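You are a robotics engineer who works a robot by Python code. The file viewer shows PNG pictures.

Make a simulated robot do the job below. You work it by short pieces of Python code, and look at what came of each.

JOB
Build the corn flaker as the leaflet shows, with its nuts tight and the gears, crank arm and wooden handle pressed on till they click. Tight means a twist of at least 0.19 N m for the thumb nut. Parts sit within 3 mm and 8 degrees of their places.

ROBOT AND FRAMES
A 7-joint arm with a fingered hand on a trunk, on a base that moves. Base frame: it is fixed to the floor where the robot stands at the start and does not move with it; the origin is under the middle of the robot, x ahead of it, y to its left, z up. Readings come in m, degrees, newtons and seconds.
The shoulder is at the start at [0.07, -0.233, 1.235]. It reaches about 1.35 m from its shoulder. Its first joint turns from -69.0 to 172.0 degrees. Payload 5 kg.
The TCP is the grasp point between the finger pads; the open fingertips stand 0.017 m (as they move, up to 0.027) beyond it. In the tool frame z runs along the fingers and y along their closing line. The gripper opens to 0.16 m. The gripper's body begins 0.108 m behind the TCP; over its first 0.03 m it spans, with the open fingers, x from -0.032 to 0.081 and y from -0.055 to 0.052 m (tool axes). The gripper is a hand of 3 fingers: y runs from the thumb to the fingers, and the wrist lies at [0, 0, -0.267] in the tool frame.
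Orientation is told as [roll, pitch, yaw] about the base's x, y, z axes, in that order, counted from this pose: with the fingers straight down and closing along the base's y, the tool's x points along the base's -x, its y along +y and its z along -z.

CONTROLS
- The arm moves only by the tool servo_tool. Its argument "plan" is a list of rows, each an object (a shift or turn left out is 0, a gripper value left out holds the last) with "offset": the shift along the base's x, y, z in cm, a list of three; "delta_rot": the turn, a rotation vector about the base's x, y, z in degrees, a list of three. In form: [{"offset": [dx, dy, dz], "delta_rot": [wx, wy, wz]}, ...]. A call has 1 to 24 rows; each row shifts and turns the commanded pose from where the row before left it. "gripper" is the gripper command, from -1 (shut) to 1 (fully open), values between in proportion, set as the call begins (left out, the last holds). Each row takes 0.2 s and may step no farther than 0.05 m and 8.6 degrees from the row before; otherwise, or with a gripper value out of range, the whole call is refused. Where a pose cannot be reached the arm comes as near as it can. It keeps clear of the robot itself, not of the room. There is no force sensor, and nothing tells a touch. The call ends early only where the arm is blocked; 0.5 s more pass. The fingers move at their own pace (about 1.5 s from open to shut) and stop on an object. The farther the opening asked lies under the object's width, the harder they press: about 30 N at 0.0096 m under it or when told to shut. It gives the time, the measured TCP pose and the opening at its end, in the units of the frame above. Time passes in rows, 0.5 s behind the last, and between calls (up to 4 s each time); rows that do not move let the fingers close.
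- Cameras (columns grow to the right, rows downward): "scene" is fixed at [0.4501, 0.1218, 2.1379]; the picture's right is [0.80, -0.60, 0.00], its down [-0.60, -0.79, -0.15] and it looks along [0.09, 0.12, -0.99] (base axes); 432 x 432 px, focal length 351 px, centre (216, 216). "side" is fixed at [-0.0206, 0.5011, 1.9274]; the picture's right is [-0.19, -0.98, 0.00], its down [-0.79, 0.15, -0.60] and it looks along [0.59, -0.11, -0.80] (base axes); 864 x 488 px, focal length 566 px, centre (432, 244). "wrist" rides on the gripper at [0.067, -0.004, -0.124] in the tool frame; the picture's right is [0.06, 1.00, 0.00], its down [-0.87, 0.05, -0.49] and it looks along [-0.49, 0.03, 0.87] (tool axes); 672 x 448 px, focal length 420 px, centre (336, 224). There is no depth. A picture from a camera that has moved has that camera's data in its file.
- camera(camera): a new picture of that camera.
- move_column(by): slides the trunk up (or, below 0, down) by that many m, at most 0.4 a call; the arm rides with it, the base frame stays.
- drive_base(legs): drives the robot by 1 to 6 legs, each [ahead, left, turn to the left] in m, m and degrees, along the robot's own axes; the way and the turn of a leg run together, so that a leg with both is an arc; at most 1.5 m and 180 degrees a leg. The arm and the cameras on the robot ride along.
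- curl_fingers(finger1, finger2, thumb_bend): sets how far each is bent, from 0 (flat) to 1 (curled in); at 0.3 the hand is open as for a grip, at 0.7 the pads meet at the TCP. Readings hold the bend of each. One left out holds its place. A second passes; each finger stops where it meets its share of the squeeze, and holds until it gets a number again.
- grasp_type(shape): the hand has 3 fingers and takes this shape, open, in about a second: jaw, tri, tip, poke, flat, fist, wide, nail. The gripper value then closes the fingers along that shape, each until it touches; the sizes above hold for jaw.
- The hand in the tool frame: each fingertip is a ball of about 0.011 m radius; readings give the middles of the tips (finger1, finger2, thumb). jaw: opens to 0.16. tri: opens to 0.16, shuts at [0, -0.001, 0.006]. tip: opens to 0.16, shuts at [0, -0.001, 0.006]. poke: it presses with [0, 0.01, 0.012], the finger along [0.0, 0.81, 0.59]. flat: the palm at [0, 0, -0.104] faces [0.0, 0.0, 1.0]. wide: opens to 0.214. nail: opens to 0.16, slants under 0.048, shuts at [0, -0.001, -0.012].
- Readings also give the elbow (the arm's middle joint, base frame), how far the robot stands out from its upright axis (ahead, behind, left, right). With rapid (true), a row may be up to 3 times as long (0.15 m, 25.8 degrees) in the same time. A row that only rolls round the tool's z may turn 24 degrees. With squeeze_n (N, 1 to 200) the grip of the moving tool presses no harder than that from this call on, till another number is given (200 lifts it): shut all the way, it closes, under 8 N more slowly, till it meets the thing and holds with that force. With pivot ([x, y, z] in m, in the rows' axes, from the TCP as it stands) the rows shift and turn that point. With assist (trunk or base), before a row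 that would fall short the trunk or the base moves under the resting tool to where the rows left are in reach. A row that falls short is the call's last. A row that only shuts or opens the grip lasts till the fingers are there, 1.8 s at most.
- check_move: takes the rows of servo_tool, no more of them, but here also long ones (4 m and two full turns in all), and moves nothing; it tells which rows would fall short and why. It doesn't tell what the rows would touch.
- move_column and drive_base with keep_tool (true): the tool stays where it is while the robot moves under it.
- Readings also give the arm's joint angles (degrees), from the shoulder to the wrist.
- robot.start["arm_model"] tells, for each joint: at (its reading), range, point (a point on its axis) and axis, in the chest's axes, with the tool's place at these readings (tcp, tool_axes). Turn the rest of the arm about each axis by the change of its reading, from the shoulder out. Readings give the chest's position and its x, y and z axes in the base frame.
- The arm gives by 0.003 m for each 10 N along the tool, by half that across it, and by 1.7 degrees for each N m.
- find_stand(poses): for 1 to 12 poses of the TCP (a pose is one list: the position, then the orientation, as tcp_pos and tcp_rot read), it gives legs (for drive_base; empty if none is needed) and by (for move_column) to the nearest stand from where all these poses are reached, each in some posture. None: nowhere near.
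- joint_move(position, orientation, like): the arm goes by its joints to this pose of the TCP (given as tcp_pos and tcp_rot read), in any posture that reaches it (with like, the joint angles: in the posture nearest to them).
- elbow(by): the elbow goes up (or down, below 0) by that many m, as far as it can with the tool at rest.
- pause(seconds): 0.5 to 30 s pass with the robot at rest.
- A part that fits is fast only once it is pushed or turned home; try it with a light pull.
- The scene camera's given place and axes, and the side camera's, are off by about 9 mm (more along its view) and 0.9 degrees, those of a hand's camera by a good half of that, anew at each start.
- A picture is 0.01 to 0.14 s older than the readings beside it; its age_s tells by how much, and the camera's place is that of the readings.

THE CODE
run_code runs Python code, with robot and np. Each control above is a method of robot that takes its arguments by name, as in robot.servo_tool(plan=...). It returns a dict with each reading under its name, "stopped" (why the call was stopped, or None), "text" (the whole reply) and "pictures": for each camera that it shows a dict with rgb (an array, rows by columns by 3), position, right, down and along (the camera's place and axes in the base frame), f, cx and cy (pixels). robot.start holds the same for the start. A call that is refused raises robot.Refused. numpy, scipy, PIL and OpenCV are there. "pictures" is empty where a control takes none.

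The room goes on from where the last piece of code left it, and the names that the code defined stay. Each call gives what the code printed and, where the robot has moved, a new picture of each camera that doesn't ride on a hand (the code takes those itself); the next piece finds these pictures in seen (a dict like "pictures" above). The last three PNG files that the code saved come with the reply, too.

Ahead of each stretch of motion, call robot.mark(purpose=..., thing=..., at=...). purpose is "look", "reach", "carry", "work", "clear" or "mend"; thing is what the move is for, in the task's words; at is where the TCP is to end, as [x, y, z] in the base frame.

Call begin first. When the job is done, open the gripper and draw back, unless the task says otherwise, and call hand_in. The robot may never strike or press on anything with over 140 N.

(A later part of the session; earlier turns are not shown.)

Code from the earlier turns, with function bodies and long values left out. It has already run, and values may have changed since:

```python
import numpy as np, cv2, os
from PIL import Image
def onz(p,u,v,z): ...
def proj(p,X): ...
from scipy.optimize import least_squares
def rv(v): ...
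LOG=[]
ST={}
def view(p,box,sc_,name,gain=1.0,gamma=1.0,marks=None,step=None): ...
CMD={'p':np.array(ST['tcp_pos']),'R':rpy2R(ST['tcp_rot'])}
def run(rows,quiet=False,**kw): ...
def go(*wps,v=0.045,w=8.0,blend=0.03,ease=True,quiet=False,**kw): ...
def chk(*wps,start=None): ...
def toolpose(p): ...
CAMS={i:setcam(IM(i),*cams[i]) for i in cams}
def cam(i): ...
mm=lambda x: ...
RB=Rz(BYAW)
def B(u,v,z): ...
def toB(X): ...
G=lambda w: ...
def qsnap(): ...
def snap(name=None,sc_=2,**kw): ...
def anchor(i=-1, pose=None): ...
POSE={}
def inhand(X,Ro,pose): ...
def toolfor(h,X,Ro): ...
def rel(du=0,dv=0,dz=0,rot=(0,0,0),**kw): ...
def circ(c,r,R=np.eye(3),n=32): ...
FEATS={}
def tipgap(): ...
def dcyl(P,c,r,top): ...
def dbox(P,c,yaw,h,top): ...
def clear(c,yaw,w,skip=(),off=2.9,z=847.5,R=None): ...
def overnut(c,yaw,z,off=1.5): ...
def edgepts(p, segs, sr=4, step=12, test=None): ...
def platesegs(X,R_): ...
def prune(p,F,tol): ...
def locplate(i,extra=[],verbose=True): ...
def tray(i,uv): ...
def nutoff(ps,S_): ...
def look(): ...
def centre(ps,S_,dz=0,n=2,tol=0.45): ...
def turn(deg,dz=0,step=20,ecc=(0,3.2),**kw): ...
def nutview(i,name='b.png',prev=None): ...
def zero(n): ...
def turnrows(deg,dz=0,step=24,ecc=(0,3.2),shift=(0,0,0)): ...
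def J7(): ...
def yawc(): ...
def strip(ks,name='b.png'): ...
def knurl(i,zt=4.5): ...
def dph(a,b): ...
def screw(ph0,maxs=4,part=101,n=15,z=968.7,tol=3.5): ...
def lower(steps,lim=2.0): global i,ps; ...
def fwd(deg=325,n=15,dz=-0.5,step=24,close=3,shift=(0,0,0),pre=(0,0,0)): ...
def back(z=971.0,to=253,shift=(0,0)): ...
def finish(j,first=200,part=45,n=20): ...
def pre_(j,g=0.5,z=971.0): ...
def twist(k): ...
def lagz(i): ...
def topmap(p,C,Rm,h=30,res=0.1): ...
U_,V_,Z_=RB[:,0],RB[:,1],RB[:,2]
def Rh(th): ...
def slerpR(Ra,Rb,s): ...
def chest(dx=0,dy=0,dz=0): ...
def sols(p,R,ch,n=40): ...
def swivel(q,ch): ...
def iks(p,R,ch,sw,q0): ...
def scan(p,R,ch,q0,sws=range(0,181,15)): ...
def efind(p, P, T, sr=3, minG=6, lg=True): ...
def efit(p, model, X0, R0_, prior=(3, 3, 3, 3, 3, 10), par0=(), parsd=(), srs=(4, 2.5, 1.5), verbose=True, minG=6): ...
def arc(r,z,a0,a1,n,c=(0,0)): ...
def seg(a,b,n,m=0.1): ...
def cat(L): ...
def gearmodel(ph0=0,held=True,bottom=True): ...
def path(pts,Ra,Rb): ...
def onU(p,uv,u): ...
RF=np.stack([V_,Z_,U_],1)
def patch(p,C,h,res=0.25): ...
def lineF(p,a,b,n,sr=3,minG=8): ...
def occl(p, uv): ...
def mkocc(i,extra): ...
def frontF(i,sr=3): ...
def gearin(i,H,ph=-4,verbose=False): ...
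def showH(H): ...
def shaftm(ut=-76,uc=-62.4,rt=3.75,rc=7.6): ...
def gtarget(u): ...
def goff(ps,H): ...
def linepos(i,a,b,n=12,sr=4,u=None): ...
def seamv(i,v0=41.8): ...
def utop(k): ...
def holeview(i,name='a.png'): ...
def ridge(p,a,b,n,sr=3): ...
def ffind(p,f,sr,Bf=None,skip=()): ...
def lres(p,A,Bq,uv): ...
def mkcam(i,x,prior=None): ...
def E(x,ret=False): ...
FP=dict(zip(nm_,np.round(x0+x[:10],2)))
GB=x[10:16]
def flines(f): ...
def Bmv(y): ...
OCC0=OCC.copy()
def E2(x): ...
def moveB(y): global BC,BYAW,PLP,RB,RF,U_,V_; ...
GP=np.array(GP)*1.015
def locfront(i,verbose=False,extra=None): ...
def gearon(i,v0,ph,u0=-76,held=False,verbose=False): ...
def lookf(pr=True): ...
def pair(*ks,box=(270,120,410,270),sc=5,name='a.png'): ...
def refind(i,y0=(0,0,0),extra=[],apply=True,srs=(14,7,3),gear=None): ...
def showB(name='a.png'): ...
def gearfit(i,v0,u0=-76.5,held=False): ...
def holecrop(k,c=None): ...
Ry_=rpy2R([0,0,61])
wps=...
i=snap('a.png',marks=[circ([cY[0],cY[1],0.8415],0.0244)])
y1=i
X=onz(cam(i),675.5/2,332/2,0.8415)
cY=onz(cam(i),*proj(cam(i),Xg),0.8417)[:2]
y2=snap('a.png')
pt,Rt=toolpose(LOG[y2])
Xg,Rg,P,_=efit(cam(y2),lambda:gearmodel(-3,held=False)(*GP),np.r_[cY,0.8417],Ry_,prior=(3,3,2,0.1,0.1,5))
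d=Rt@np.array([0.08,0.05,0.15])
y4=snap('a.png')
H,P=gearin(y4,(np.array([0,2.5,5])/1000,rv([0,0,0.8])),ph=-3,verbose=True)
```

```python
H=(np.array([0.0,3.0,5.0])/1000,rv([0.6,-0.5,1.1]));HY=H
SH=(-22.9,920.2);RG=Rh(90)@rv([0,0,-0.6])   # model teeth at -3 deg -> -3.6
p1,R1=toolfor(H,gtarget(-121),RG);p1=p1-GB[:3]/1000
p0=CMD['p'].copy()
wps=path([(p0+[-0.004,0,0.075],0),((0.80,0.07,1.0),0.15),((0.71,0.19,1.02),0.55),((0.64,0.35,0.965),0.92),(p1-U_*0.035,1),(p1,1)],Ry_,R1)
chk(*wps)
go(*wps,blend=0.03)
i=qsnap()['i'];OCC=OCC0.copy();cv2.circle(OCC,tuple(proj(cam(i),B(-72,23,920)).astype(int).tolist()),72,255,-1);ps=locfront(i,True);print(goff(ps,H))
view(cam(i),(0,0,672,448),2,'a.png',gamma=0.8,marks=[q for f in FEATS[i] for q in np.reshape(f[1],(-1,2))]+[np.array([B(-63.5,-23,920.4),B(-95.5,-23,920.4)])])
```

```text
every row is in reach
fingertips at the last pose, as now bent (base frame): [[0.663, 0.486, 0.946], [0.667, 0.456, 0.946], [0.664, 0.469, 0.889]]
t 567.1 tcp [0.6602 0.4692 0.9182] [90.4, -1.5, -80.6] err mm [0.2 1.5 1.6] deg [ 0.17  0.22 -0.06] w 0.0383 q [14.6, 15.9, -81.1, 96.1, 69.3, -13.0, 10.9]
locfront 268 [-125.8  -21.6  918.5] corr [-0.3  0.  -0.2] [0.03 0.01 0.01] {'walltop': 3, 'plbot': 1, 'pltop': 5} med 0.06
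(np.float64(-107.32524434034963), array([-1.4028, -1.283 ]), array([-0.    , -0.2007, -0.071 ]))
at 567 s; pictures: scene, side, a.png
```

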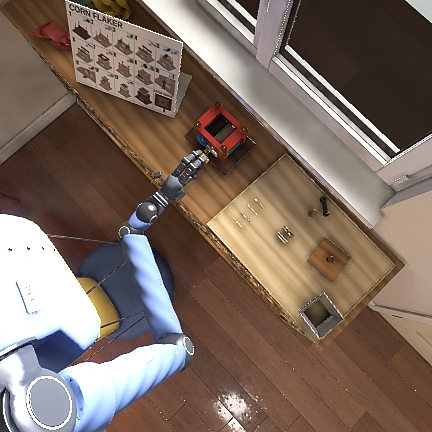

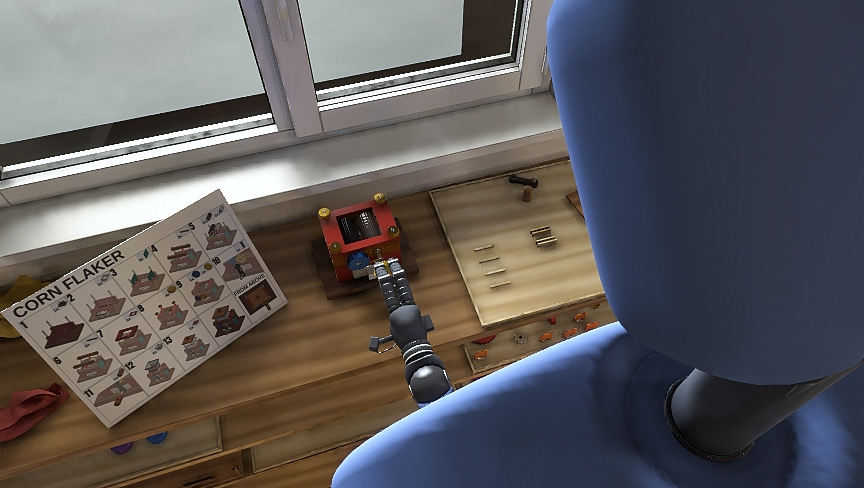

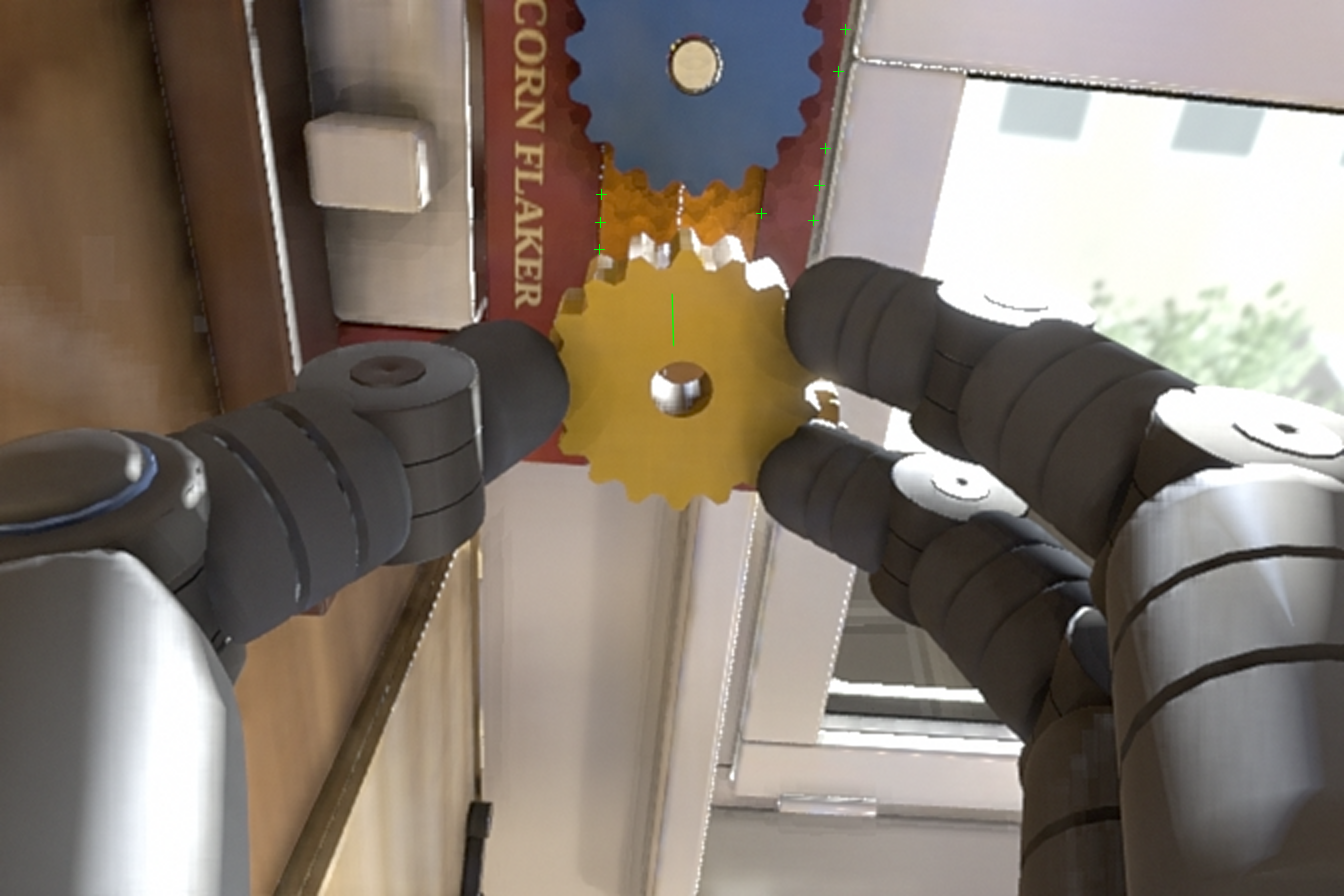

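```python
g=gearfit(263,24.5);print(g[:3]);BG=(g[1].copy(),g[2])
def bluepts():
    P,T=gearmodel(BG[1],held=False,bottom=False)(*GP);return B(*BG[0])+P@Rh(90).T/1000,T@Rh(90).T
def locfront(i,verbose=False,blue=True):
    x=np.zeros(6);L=flines(FP);P,T=bluepts()
    for sr in(5,2.5,1.5):
        q=mkcam(i,GB+x);ob=ffind(q,FP,max(sr,2.5));k,uv,n=efind(q,P,T,sr) if blue else ([],[],[])
        if len(k):
            ok=np.array([OCCH[int(np.clip(a[1],0,447)),int(np.clip(a[0],0,671))]==0 for a in uv]);k,uv,n=k[ok],uv[ok],n[ok]
        def e(x):
            q=mkcam(i,GB+x);r=[lres(q,B(*L[m][0]),B(*L[m][1]),w)*(0.5 if m=='walltop' else 1) for m,w in ob.items()]
            if len(k): r.append(((proj(q,P[k])-uv)*n).sum(1)*0.6)
            return np.concatenate(r)
        x=least_squares(lambda x:np.r_[e(x)/0.4,x/[.7,.7,.7,.12,.12,.12]],x,loss='soft_l1',f_scale=1.5).x
    pt,Rt=toolpose(LOG[i]);y=GB+x;POSE[i]=(pt+y[:3]/1000,rv(y[3:])@Rt);CAMS[i]=mkcam(i,y);FEATS[i]=[([B(*L[m][0]),B(*L[m][1])],list(w)) for m,w in ob.items()]
    if verbose: print('locfront',i,toB(POSE[i][0]),'corr',(x[:3]@RB).round(1),(x[3:]@RB).round(2),{m:len(v) for m,v in ob.items()},'gear pts',len(k),'med',np.median(np.abs(e(x))).round(2))
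    return POSE[i]
OCCH=OCC0.copy();cv2.circle(OCCH,(341,188),78,255,-1)
ps=locfront(i,True);H1,P=gearin(i,H,ph=-3,verbose=True);print(showH(H1),goff(ps,H1),goff(ps,H))
g=gearfit(i,24.5);print(g[:3])
view(cam(i),(240,0,440,280),4,'a.png',gamma=0.8,marks=list(P)+list(bluepts()[0]))
```

```text
(np.int64(105), array([-77.4,  24.7, 920.1]), -6.5)
locfront 268 [-125.4  -23.3  918.4] corr [ 0.2 -1.7 -0.3] [ 0.05 -0.06 -0.01] {'walltop': 2, 'plbot': 1, 'pltop': 5} gear pts 88 med 0.14
efit corr [ 0.53 -0.06  0.25 -0.51  1.48 -0.24] par [] n 122 in 77 med 0.35
(array([0.5, 2.9, 5.3]), array([0.07, 0.97, 0.87])) (np.float64(-106.61568751525405), array([-0.5782, -1.2836]), array([-0.    ,  0.3636, -1.5344])) (np.float64(-106.85937161244988), array([ 0.2997, -1.2289]), array([ 0.    , -0.1401, -0.0541]))
(np.int64(68), array([-77.4,  24.8, 920.1]), -6.5)
at 567 s; pictures: a.png
```

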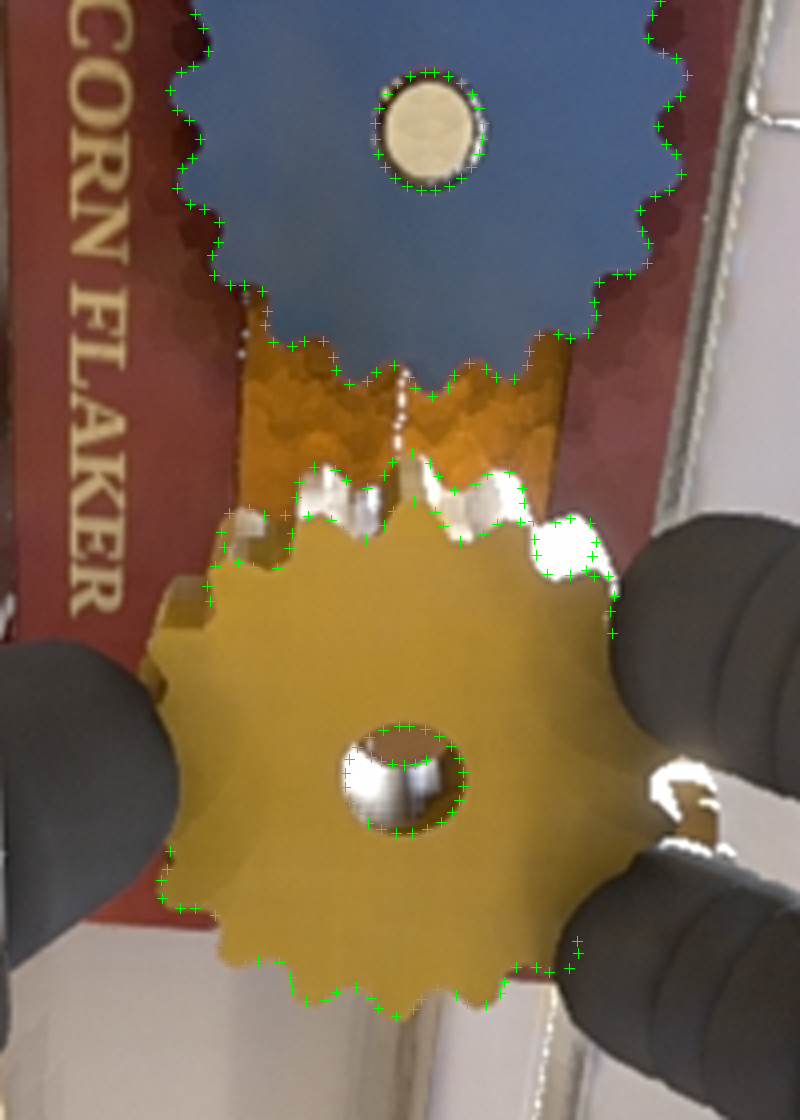

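```python
H=(np.array([0.6,2.95,5.2])/1000,rv([0.4,0.2,1.0]))
anchor(pose=ps);robot.mark(purpose='work',thing='yellow gear',at=B(-81,-23,917.3).tolist())
run([{'offset':(RB@[0.4,-0.02,-0.08]).tolist()}]+[{'offset':(RB@[0.65,0,0]).tolist()}]*2+[{'offset':(RB@[0.5,0,0]).tolist()}],quiet=True)
i,ps=lookf();print(goff(ps,H))
def holemap(i,H,name='a.png'):
    ps=POSE[i];Xg=ps[0]+ps[1]@H[0];m=topmap(cam(i),Xg,RF,10,0.03);m=(255*(m/255.)**0.6).astype(np.uint8).copy()
    cv2.circle(m,(333,333),int(GP[4]/0.03),(0,255,0),1);cv2.drawMarker(m,(333,333),(0,255,0))
    a=view(cam(i),(240,30,440,280),m.shape[0]/250,None,gamma=0.7)[:m.shape[0]];m=m[:a.shape[0]];Image.fromarray(np.hstack([m,a])).save(name)
holemap(i,H)
```

```text
269 tcp [-103.1  -23.2  918.3] lag [0.2 0.3 0.7] tips y [ 28.9  28.  -27.6]
(np.float64(-84.43406145767436), array([-0.6503, -1.108 ]), array([ 0.    ,  0.094 , -0.8431]))
at 568 s; pictures: scene, side, a.png
```

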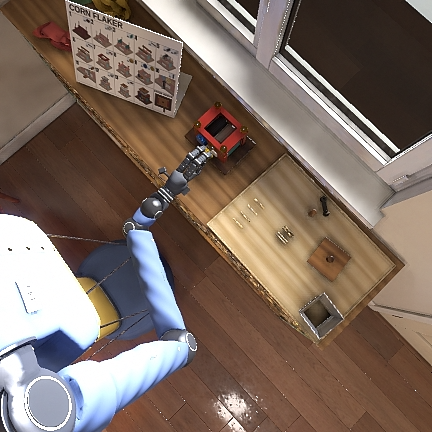

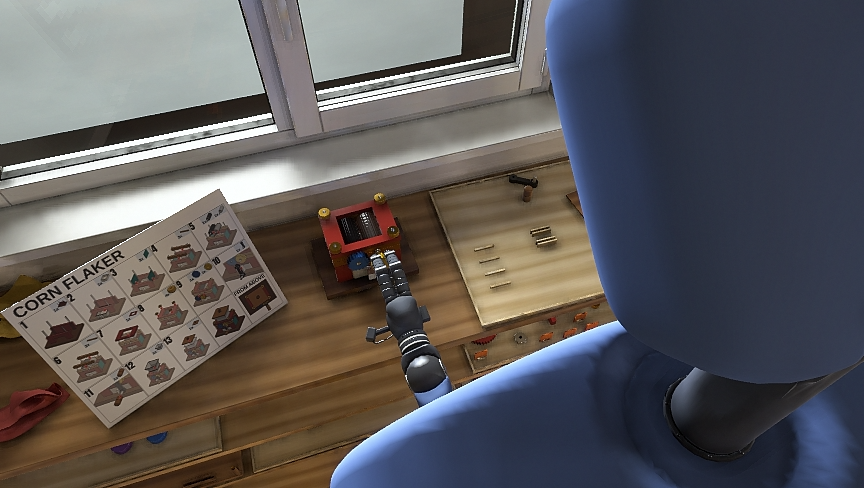

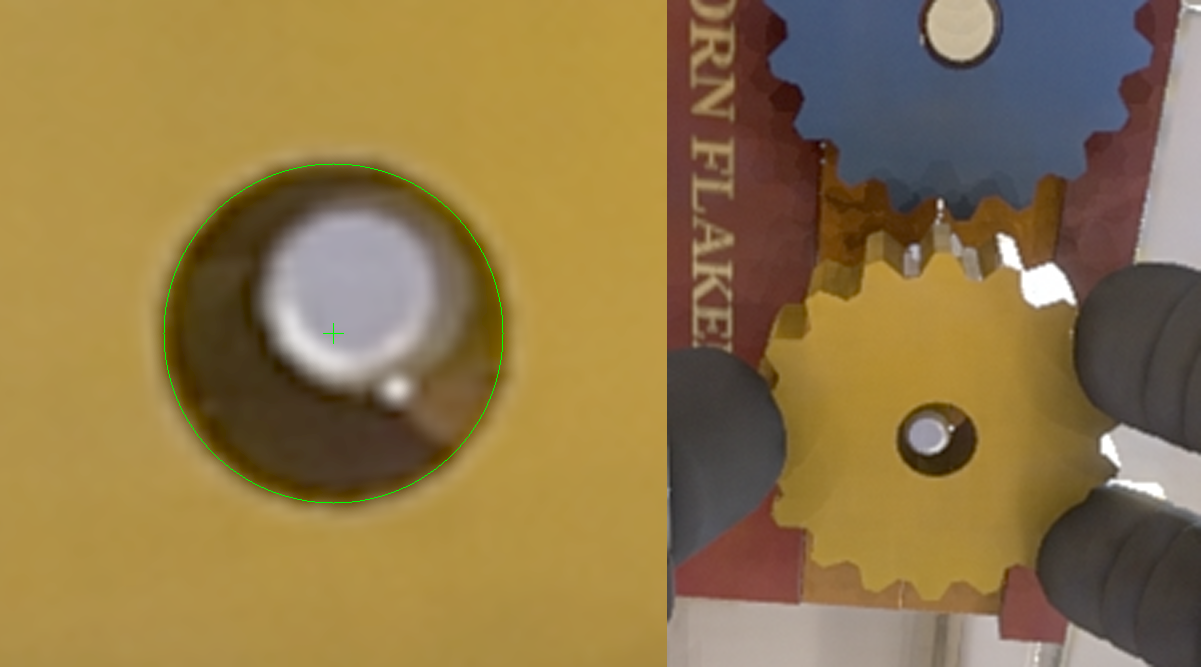

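```python
rel(1.8,-0.6,-1.3,quiet=True,v=0.003,ease=False);i,ps=lookf();print(goff(ps,H));holemap(i,H)
```

```text
270 tcp [-101.7  -24.2  916.4] lag [-0.1 -0.1  0.1] tips y [ 28.9  28.  -27.6]
(np.float64(-82.98000367310718), array([0.3832, 0.748 ]), array([-0.    ,  0.2327, -0.7865]))
at 569 s; pictures: scene, side, a.png
```

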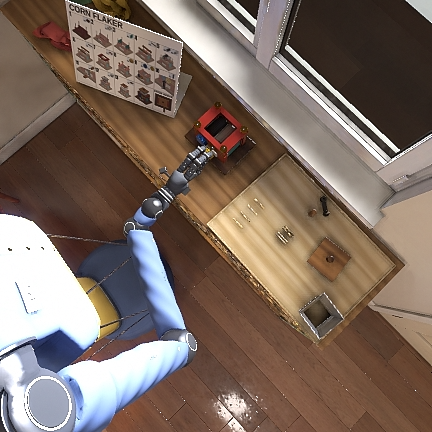

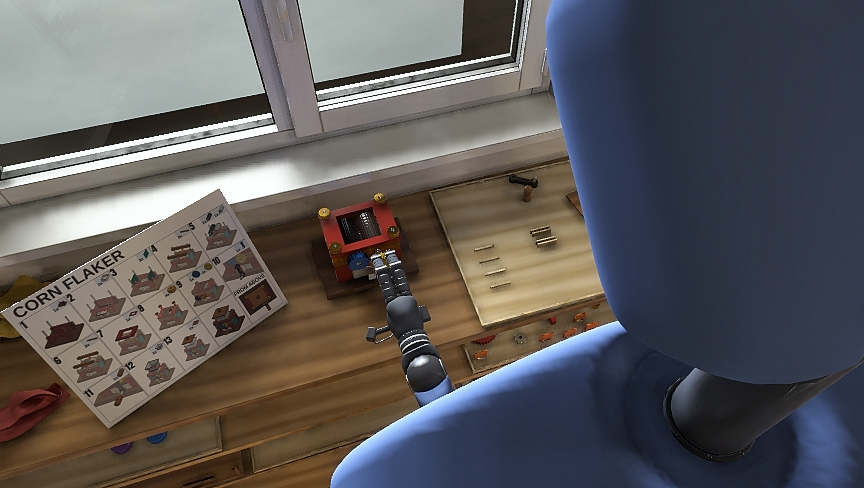

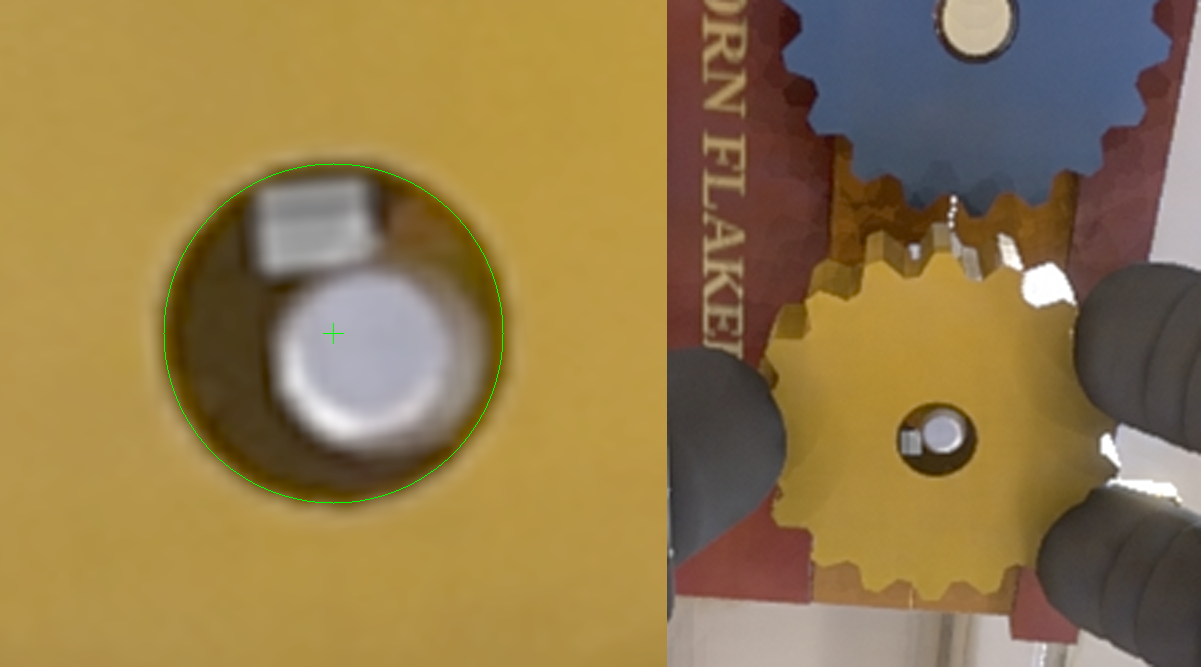

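```python
run([{'offset':(RB@[0.05,0.03,0.05]).tolist()},{'offset':(RB@[0.2,0,0]).tolist()},{'offset':(RB@[0.2,0,0]).tolist()}],quiet=True);i,ps=lookf();print(goff(ps,H));holemap(i,H)
```

```text
271 tcp [-96.3 -23.  917. ] lag [0.8 0.8 0.1] tips y [ 28.9  28.  -27.6]
(np.float64(-77.61152769994005), array([-0.7893,  0.2117]), array([ 0.    ,  0.1377, -0.8541]))
at 570 s; pictures: scene, side, a.png
```

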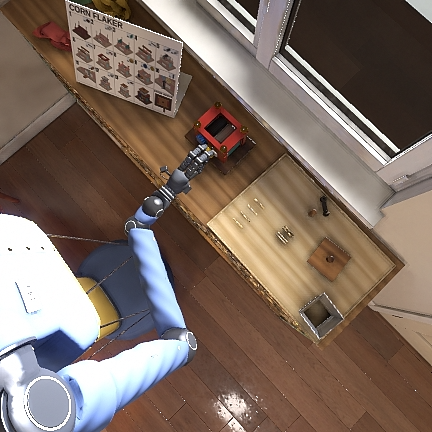

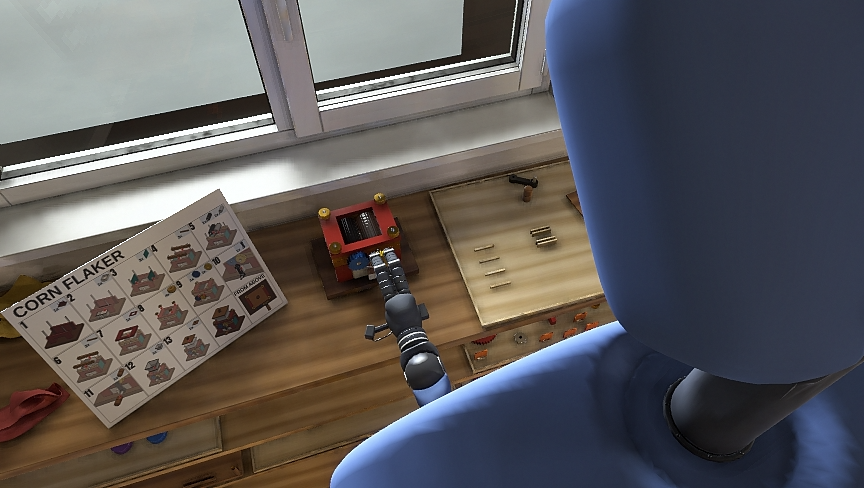

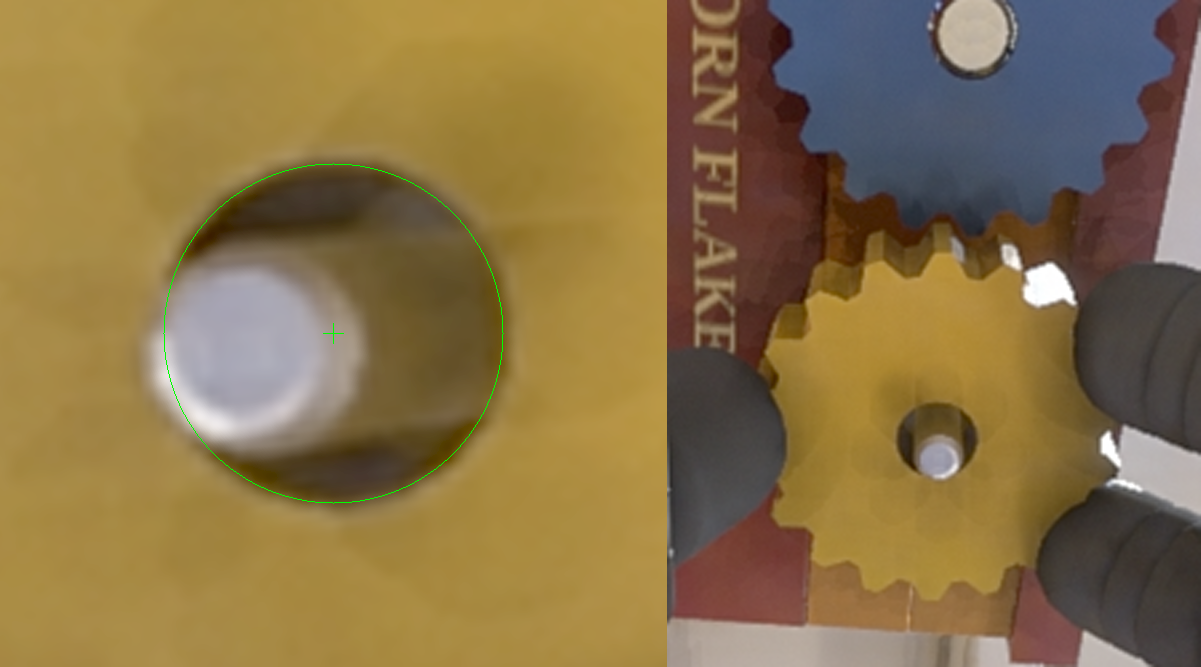

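```python
rel(15.5,-0.2,0,quiet=True,v=0.005,ease=False);i,ps=lookf();print(goff(ps,H));holemap(i,H)
```

```text
272 tcp [-82.6 -23.4 916.8] lag [-1.1  0.6  0. ] tips y [ 28.9  28.  -27.6]
(np.float64(-63.97785385830392), array([-0.4333,  0.2182]), array([ 0.    ,  0.5013, -0.9279]))
at 571 s; pictures: scene, side, a.png
```

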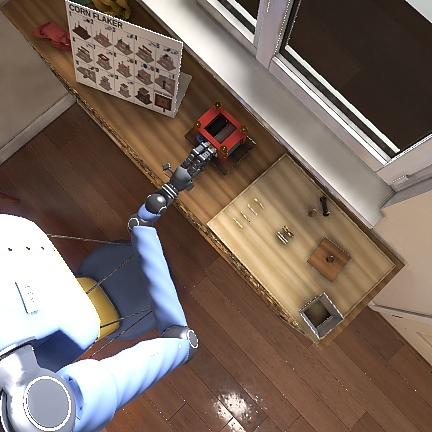

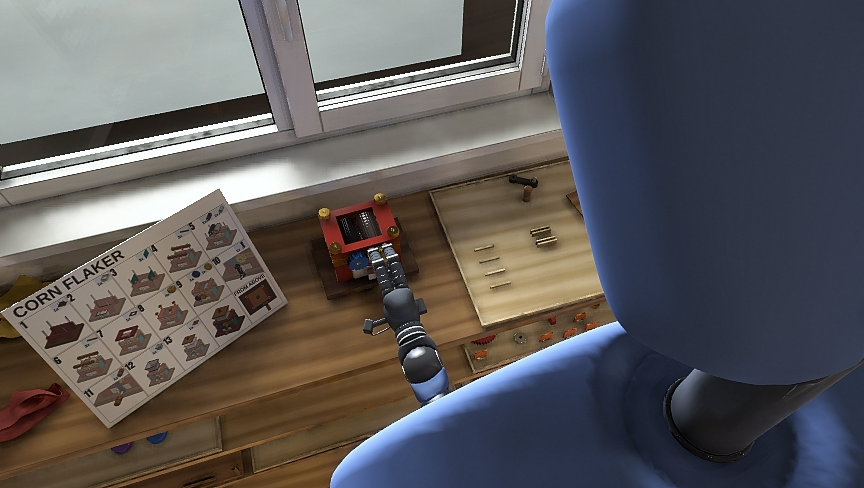

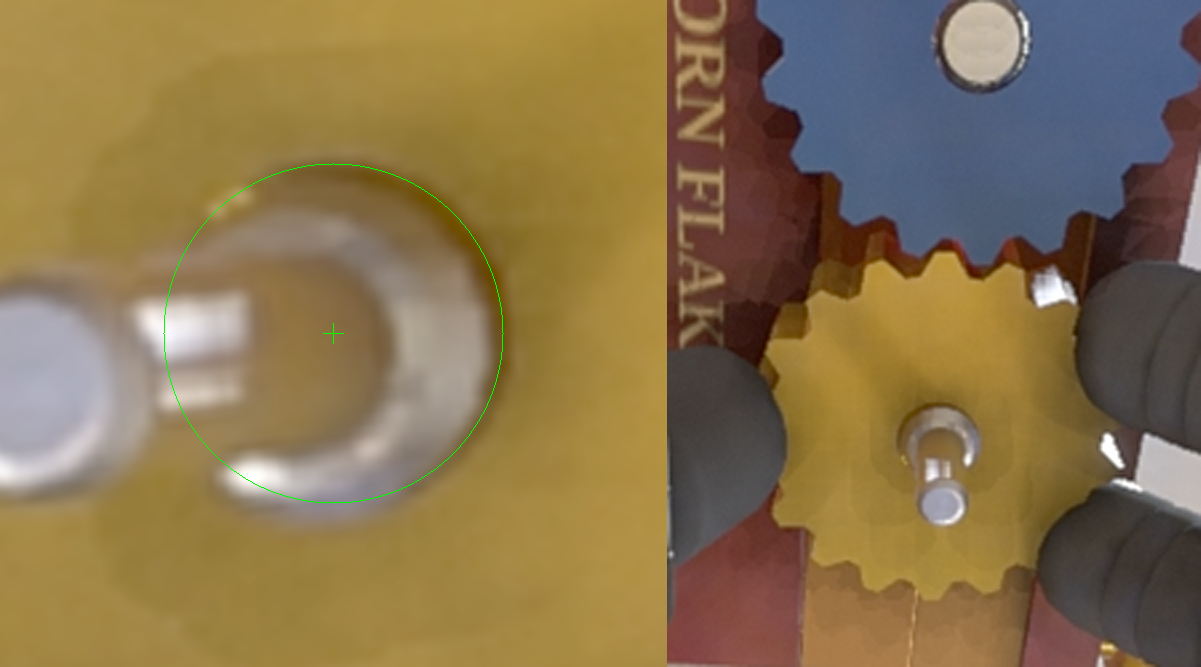

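```python
y5=i;rel(5.5,0,0,quiet=True,v=0.002,ease=False);i,ps=lookf();print(goff(ps,H));holemap(i,H);y6=i;pair(y5,y6,box=(305,165,380,240),sc=9,name='b.png')
```

```text
273 tcp [-79.8 -23.  916.9] lag [-3.8  1.   0.1] tips y [ 28.9  28.  -27.6]
(np.float64(-61.18125425550162), array([-0.8079,  0.2053]), array([-0.    ,  0.3752, -0.8598]))
at 572 s; pictures: scene, side, a.png, b.png
```

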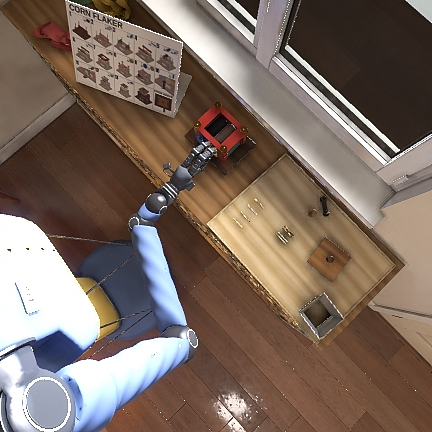

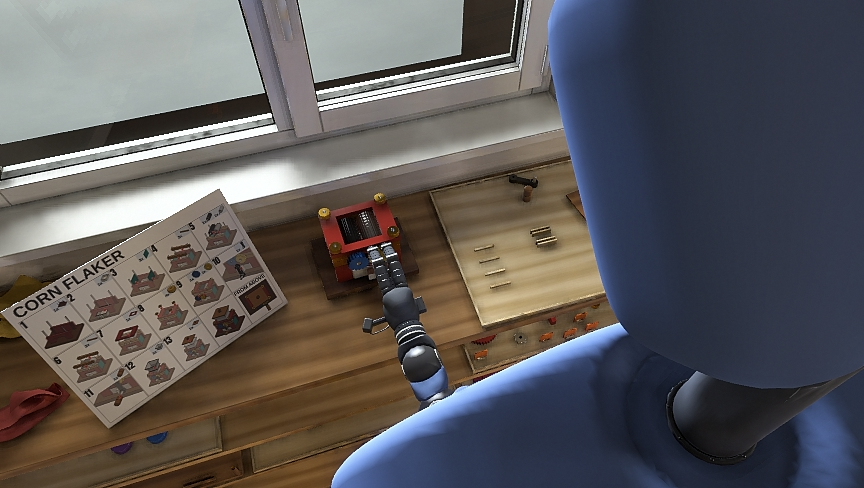

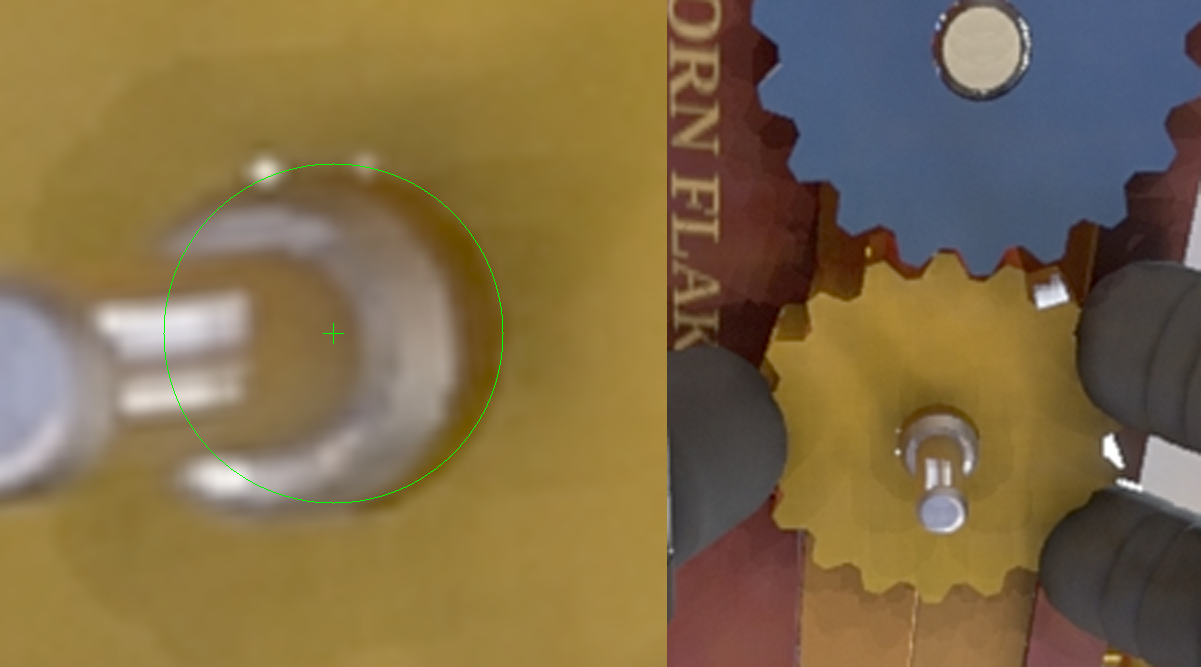

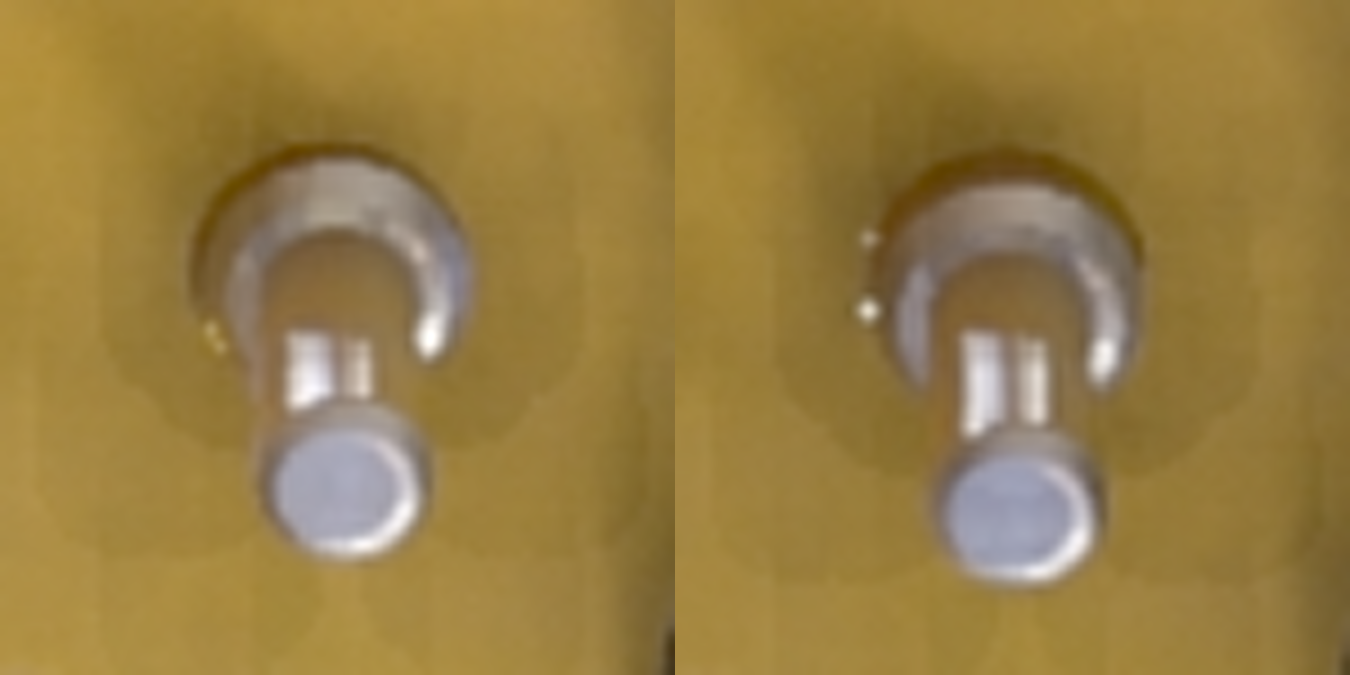

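```python
rel(-6.3,0.3,0,quiet=True,v=0.003,ease=False);i,ps=lookf();y7=i;pair(y6,y7,box=(305,165,380,240),sc=9,name='b.png');pair(y6,y7,box=(250,30,430,270),sc=4)
```

```text
274 tcp [-81.3 -22.9 917.1] lag [1.  0.9 0.3] tips y [ 28.9  27.6 -27.6]
at 573 s; pictures: scene, side, b.png, a.png
```

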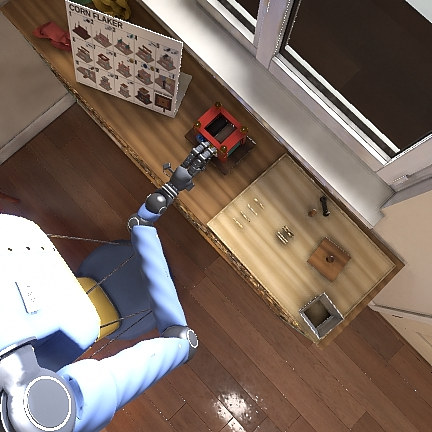

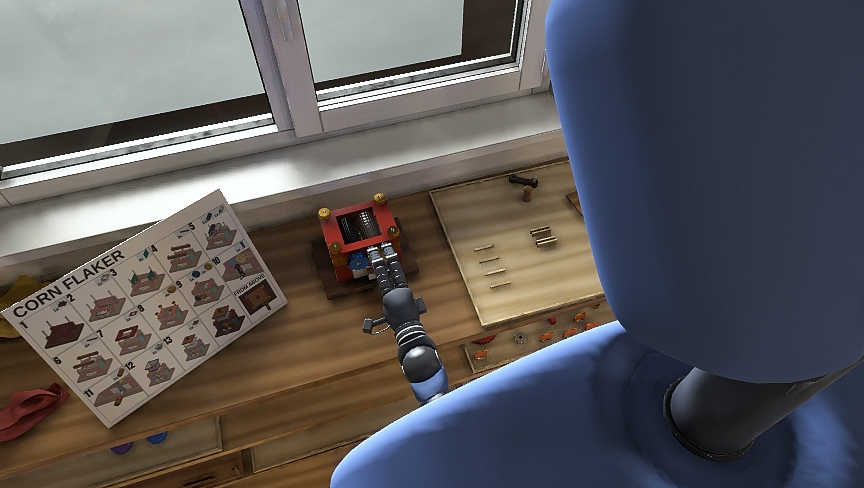

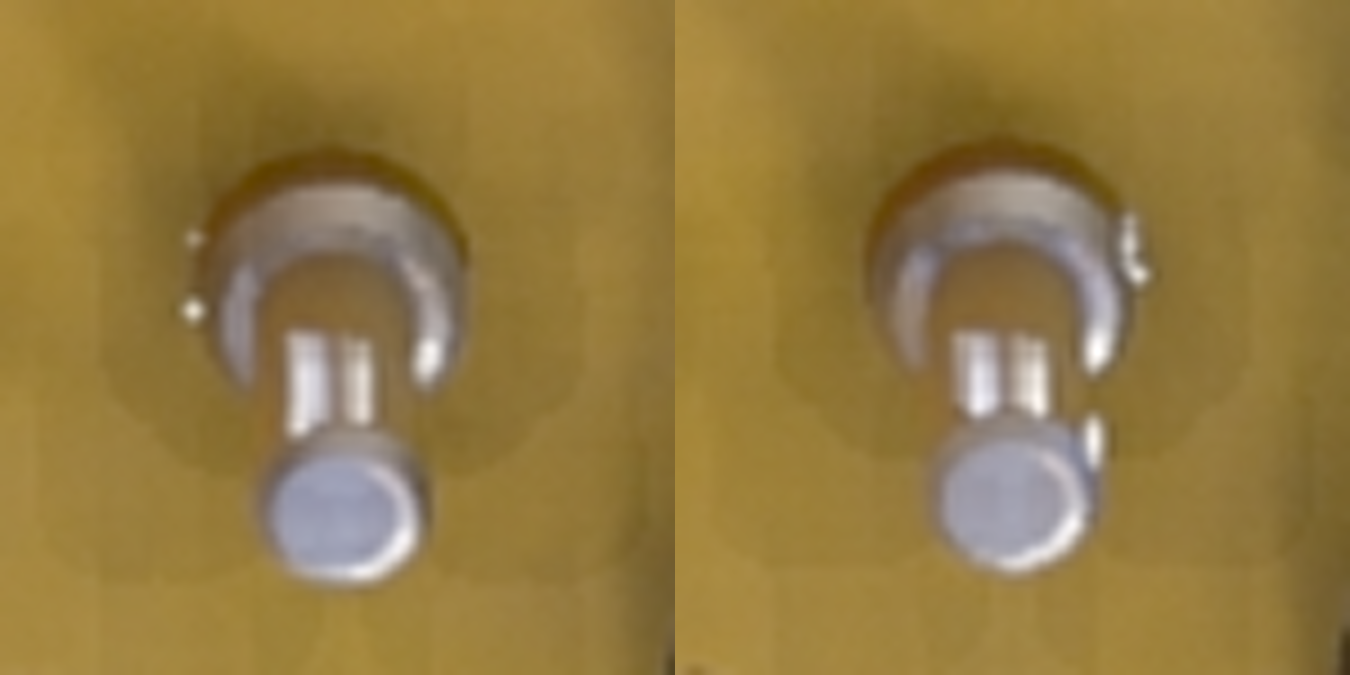

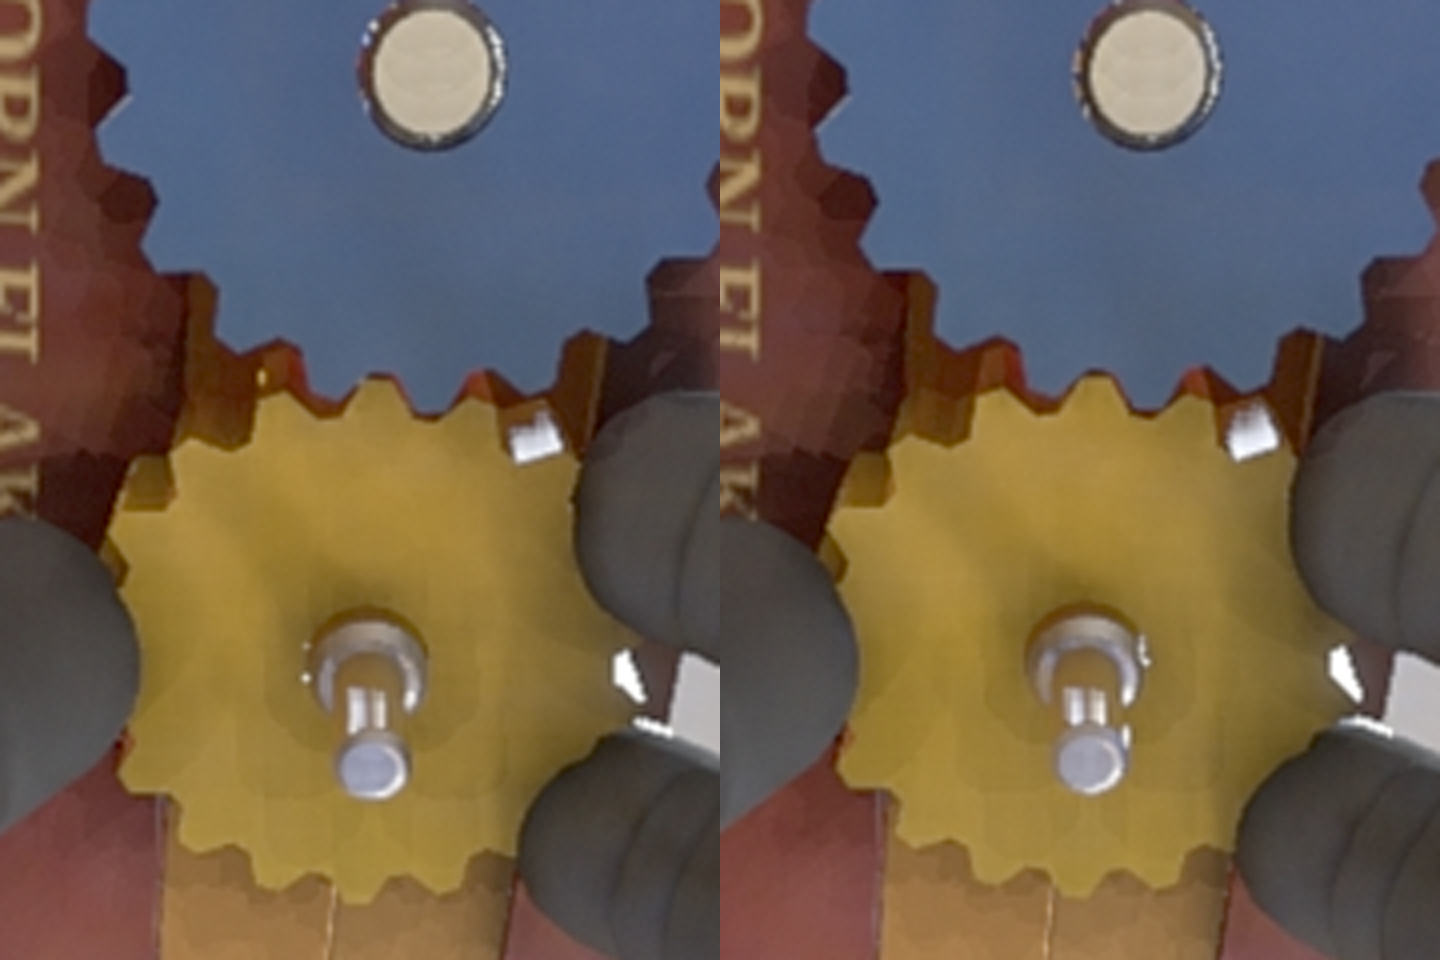

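```python
rel(-1.7,0,0,quiet=True,v=0.003,ease=False);i,ps=lookf();y8=i;pair(y7,y8,box=(305,165,380,240),sc=9,name='b.png');pair(y7,y8,box=(250,30,430,270),sc=4)
```

```text
275 tcp [-83.5 -22.5 917.3] lag [0.6 1.2 0.4] tips y [ 28.9  27.6 -27.6]
at 574 s; pictures: scene, side, b.png, a.png
```

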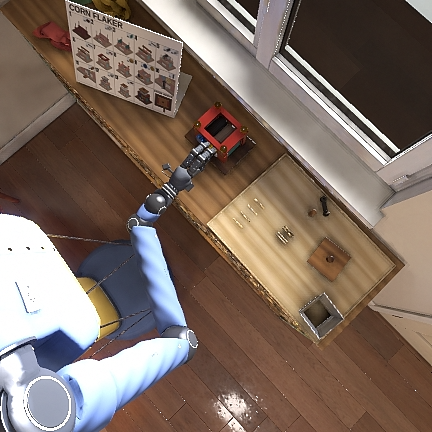

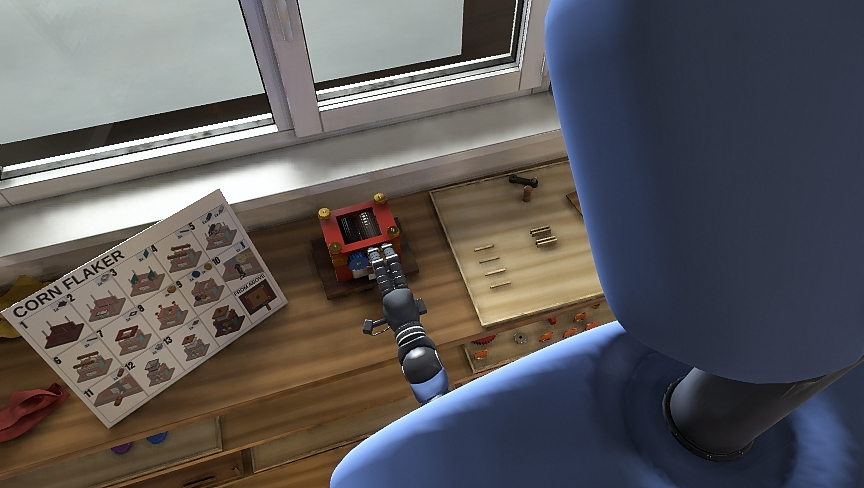

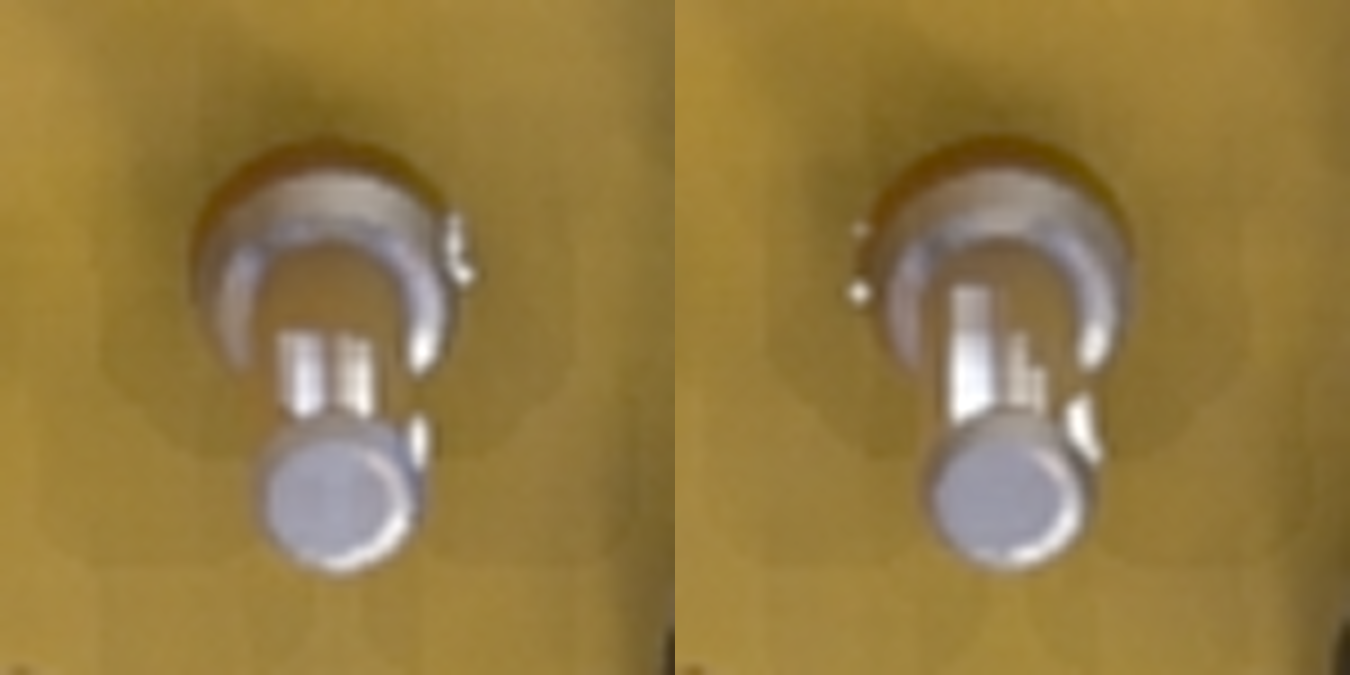

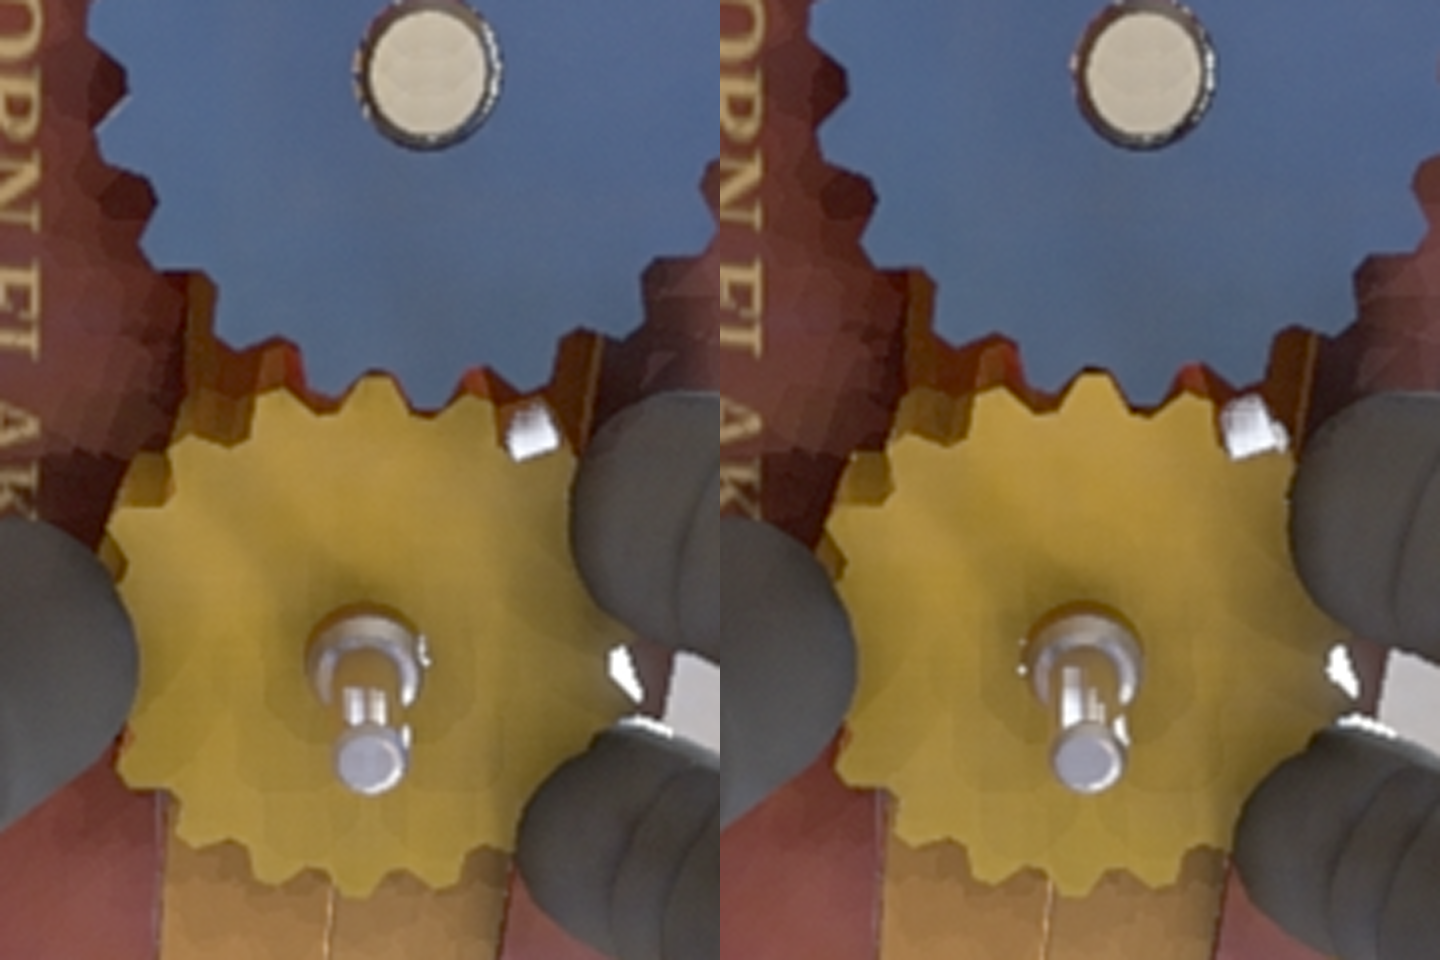

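```python
robot.mark(purpose='clear',thing='yellow gear',at=B(-130,-25,920).tolist())
run(zero(1),gripper=G(0.056),squeeze_n=200,quiet=True)
i,ps=lookf();y9=i;g=gearfit(i,-23,u0=-78);print(g[:3]);YG=(g[1].copy(),g[2])
a=[view(cam(k),b_,s_,None,gamma=0.5) for k,b_,s_ in((y1,(170,230,270,380),6),(y2,(150,270,250,420),6))]
Image.fromarray(np.hstack(a)).save('a.png');view(cam(i),(220,0,460,280),3.5,'b.png',gamma=0.7)
```

```text
276 tcp [-83.9 -22.8 917. ] lag [0.1 0.9 0.2] tips y [ 39.1  38.9 -40.6]
(np.int64(93), array([-77.7, -21.9, 920.1]), -3.3)
at 575 s; pictures: scene, side, a.png, b.png
```

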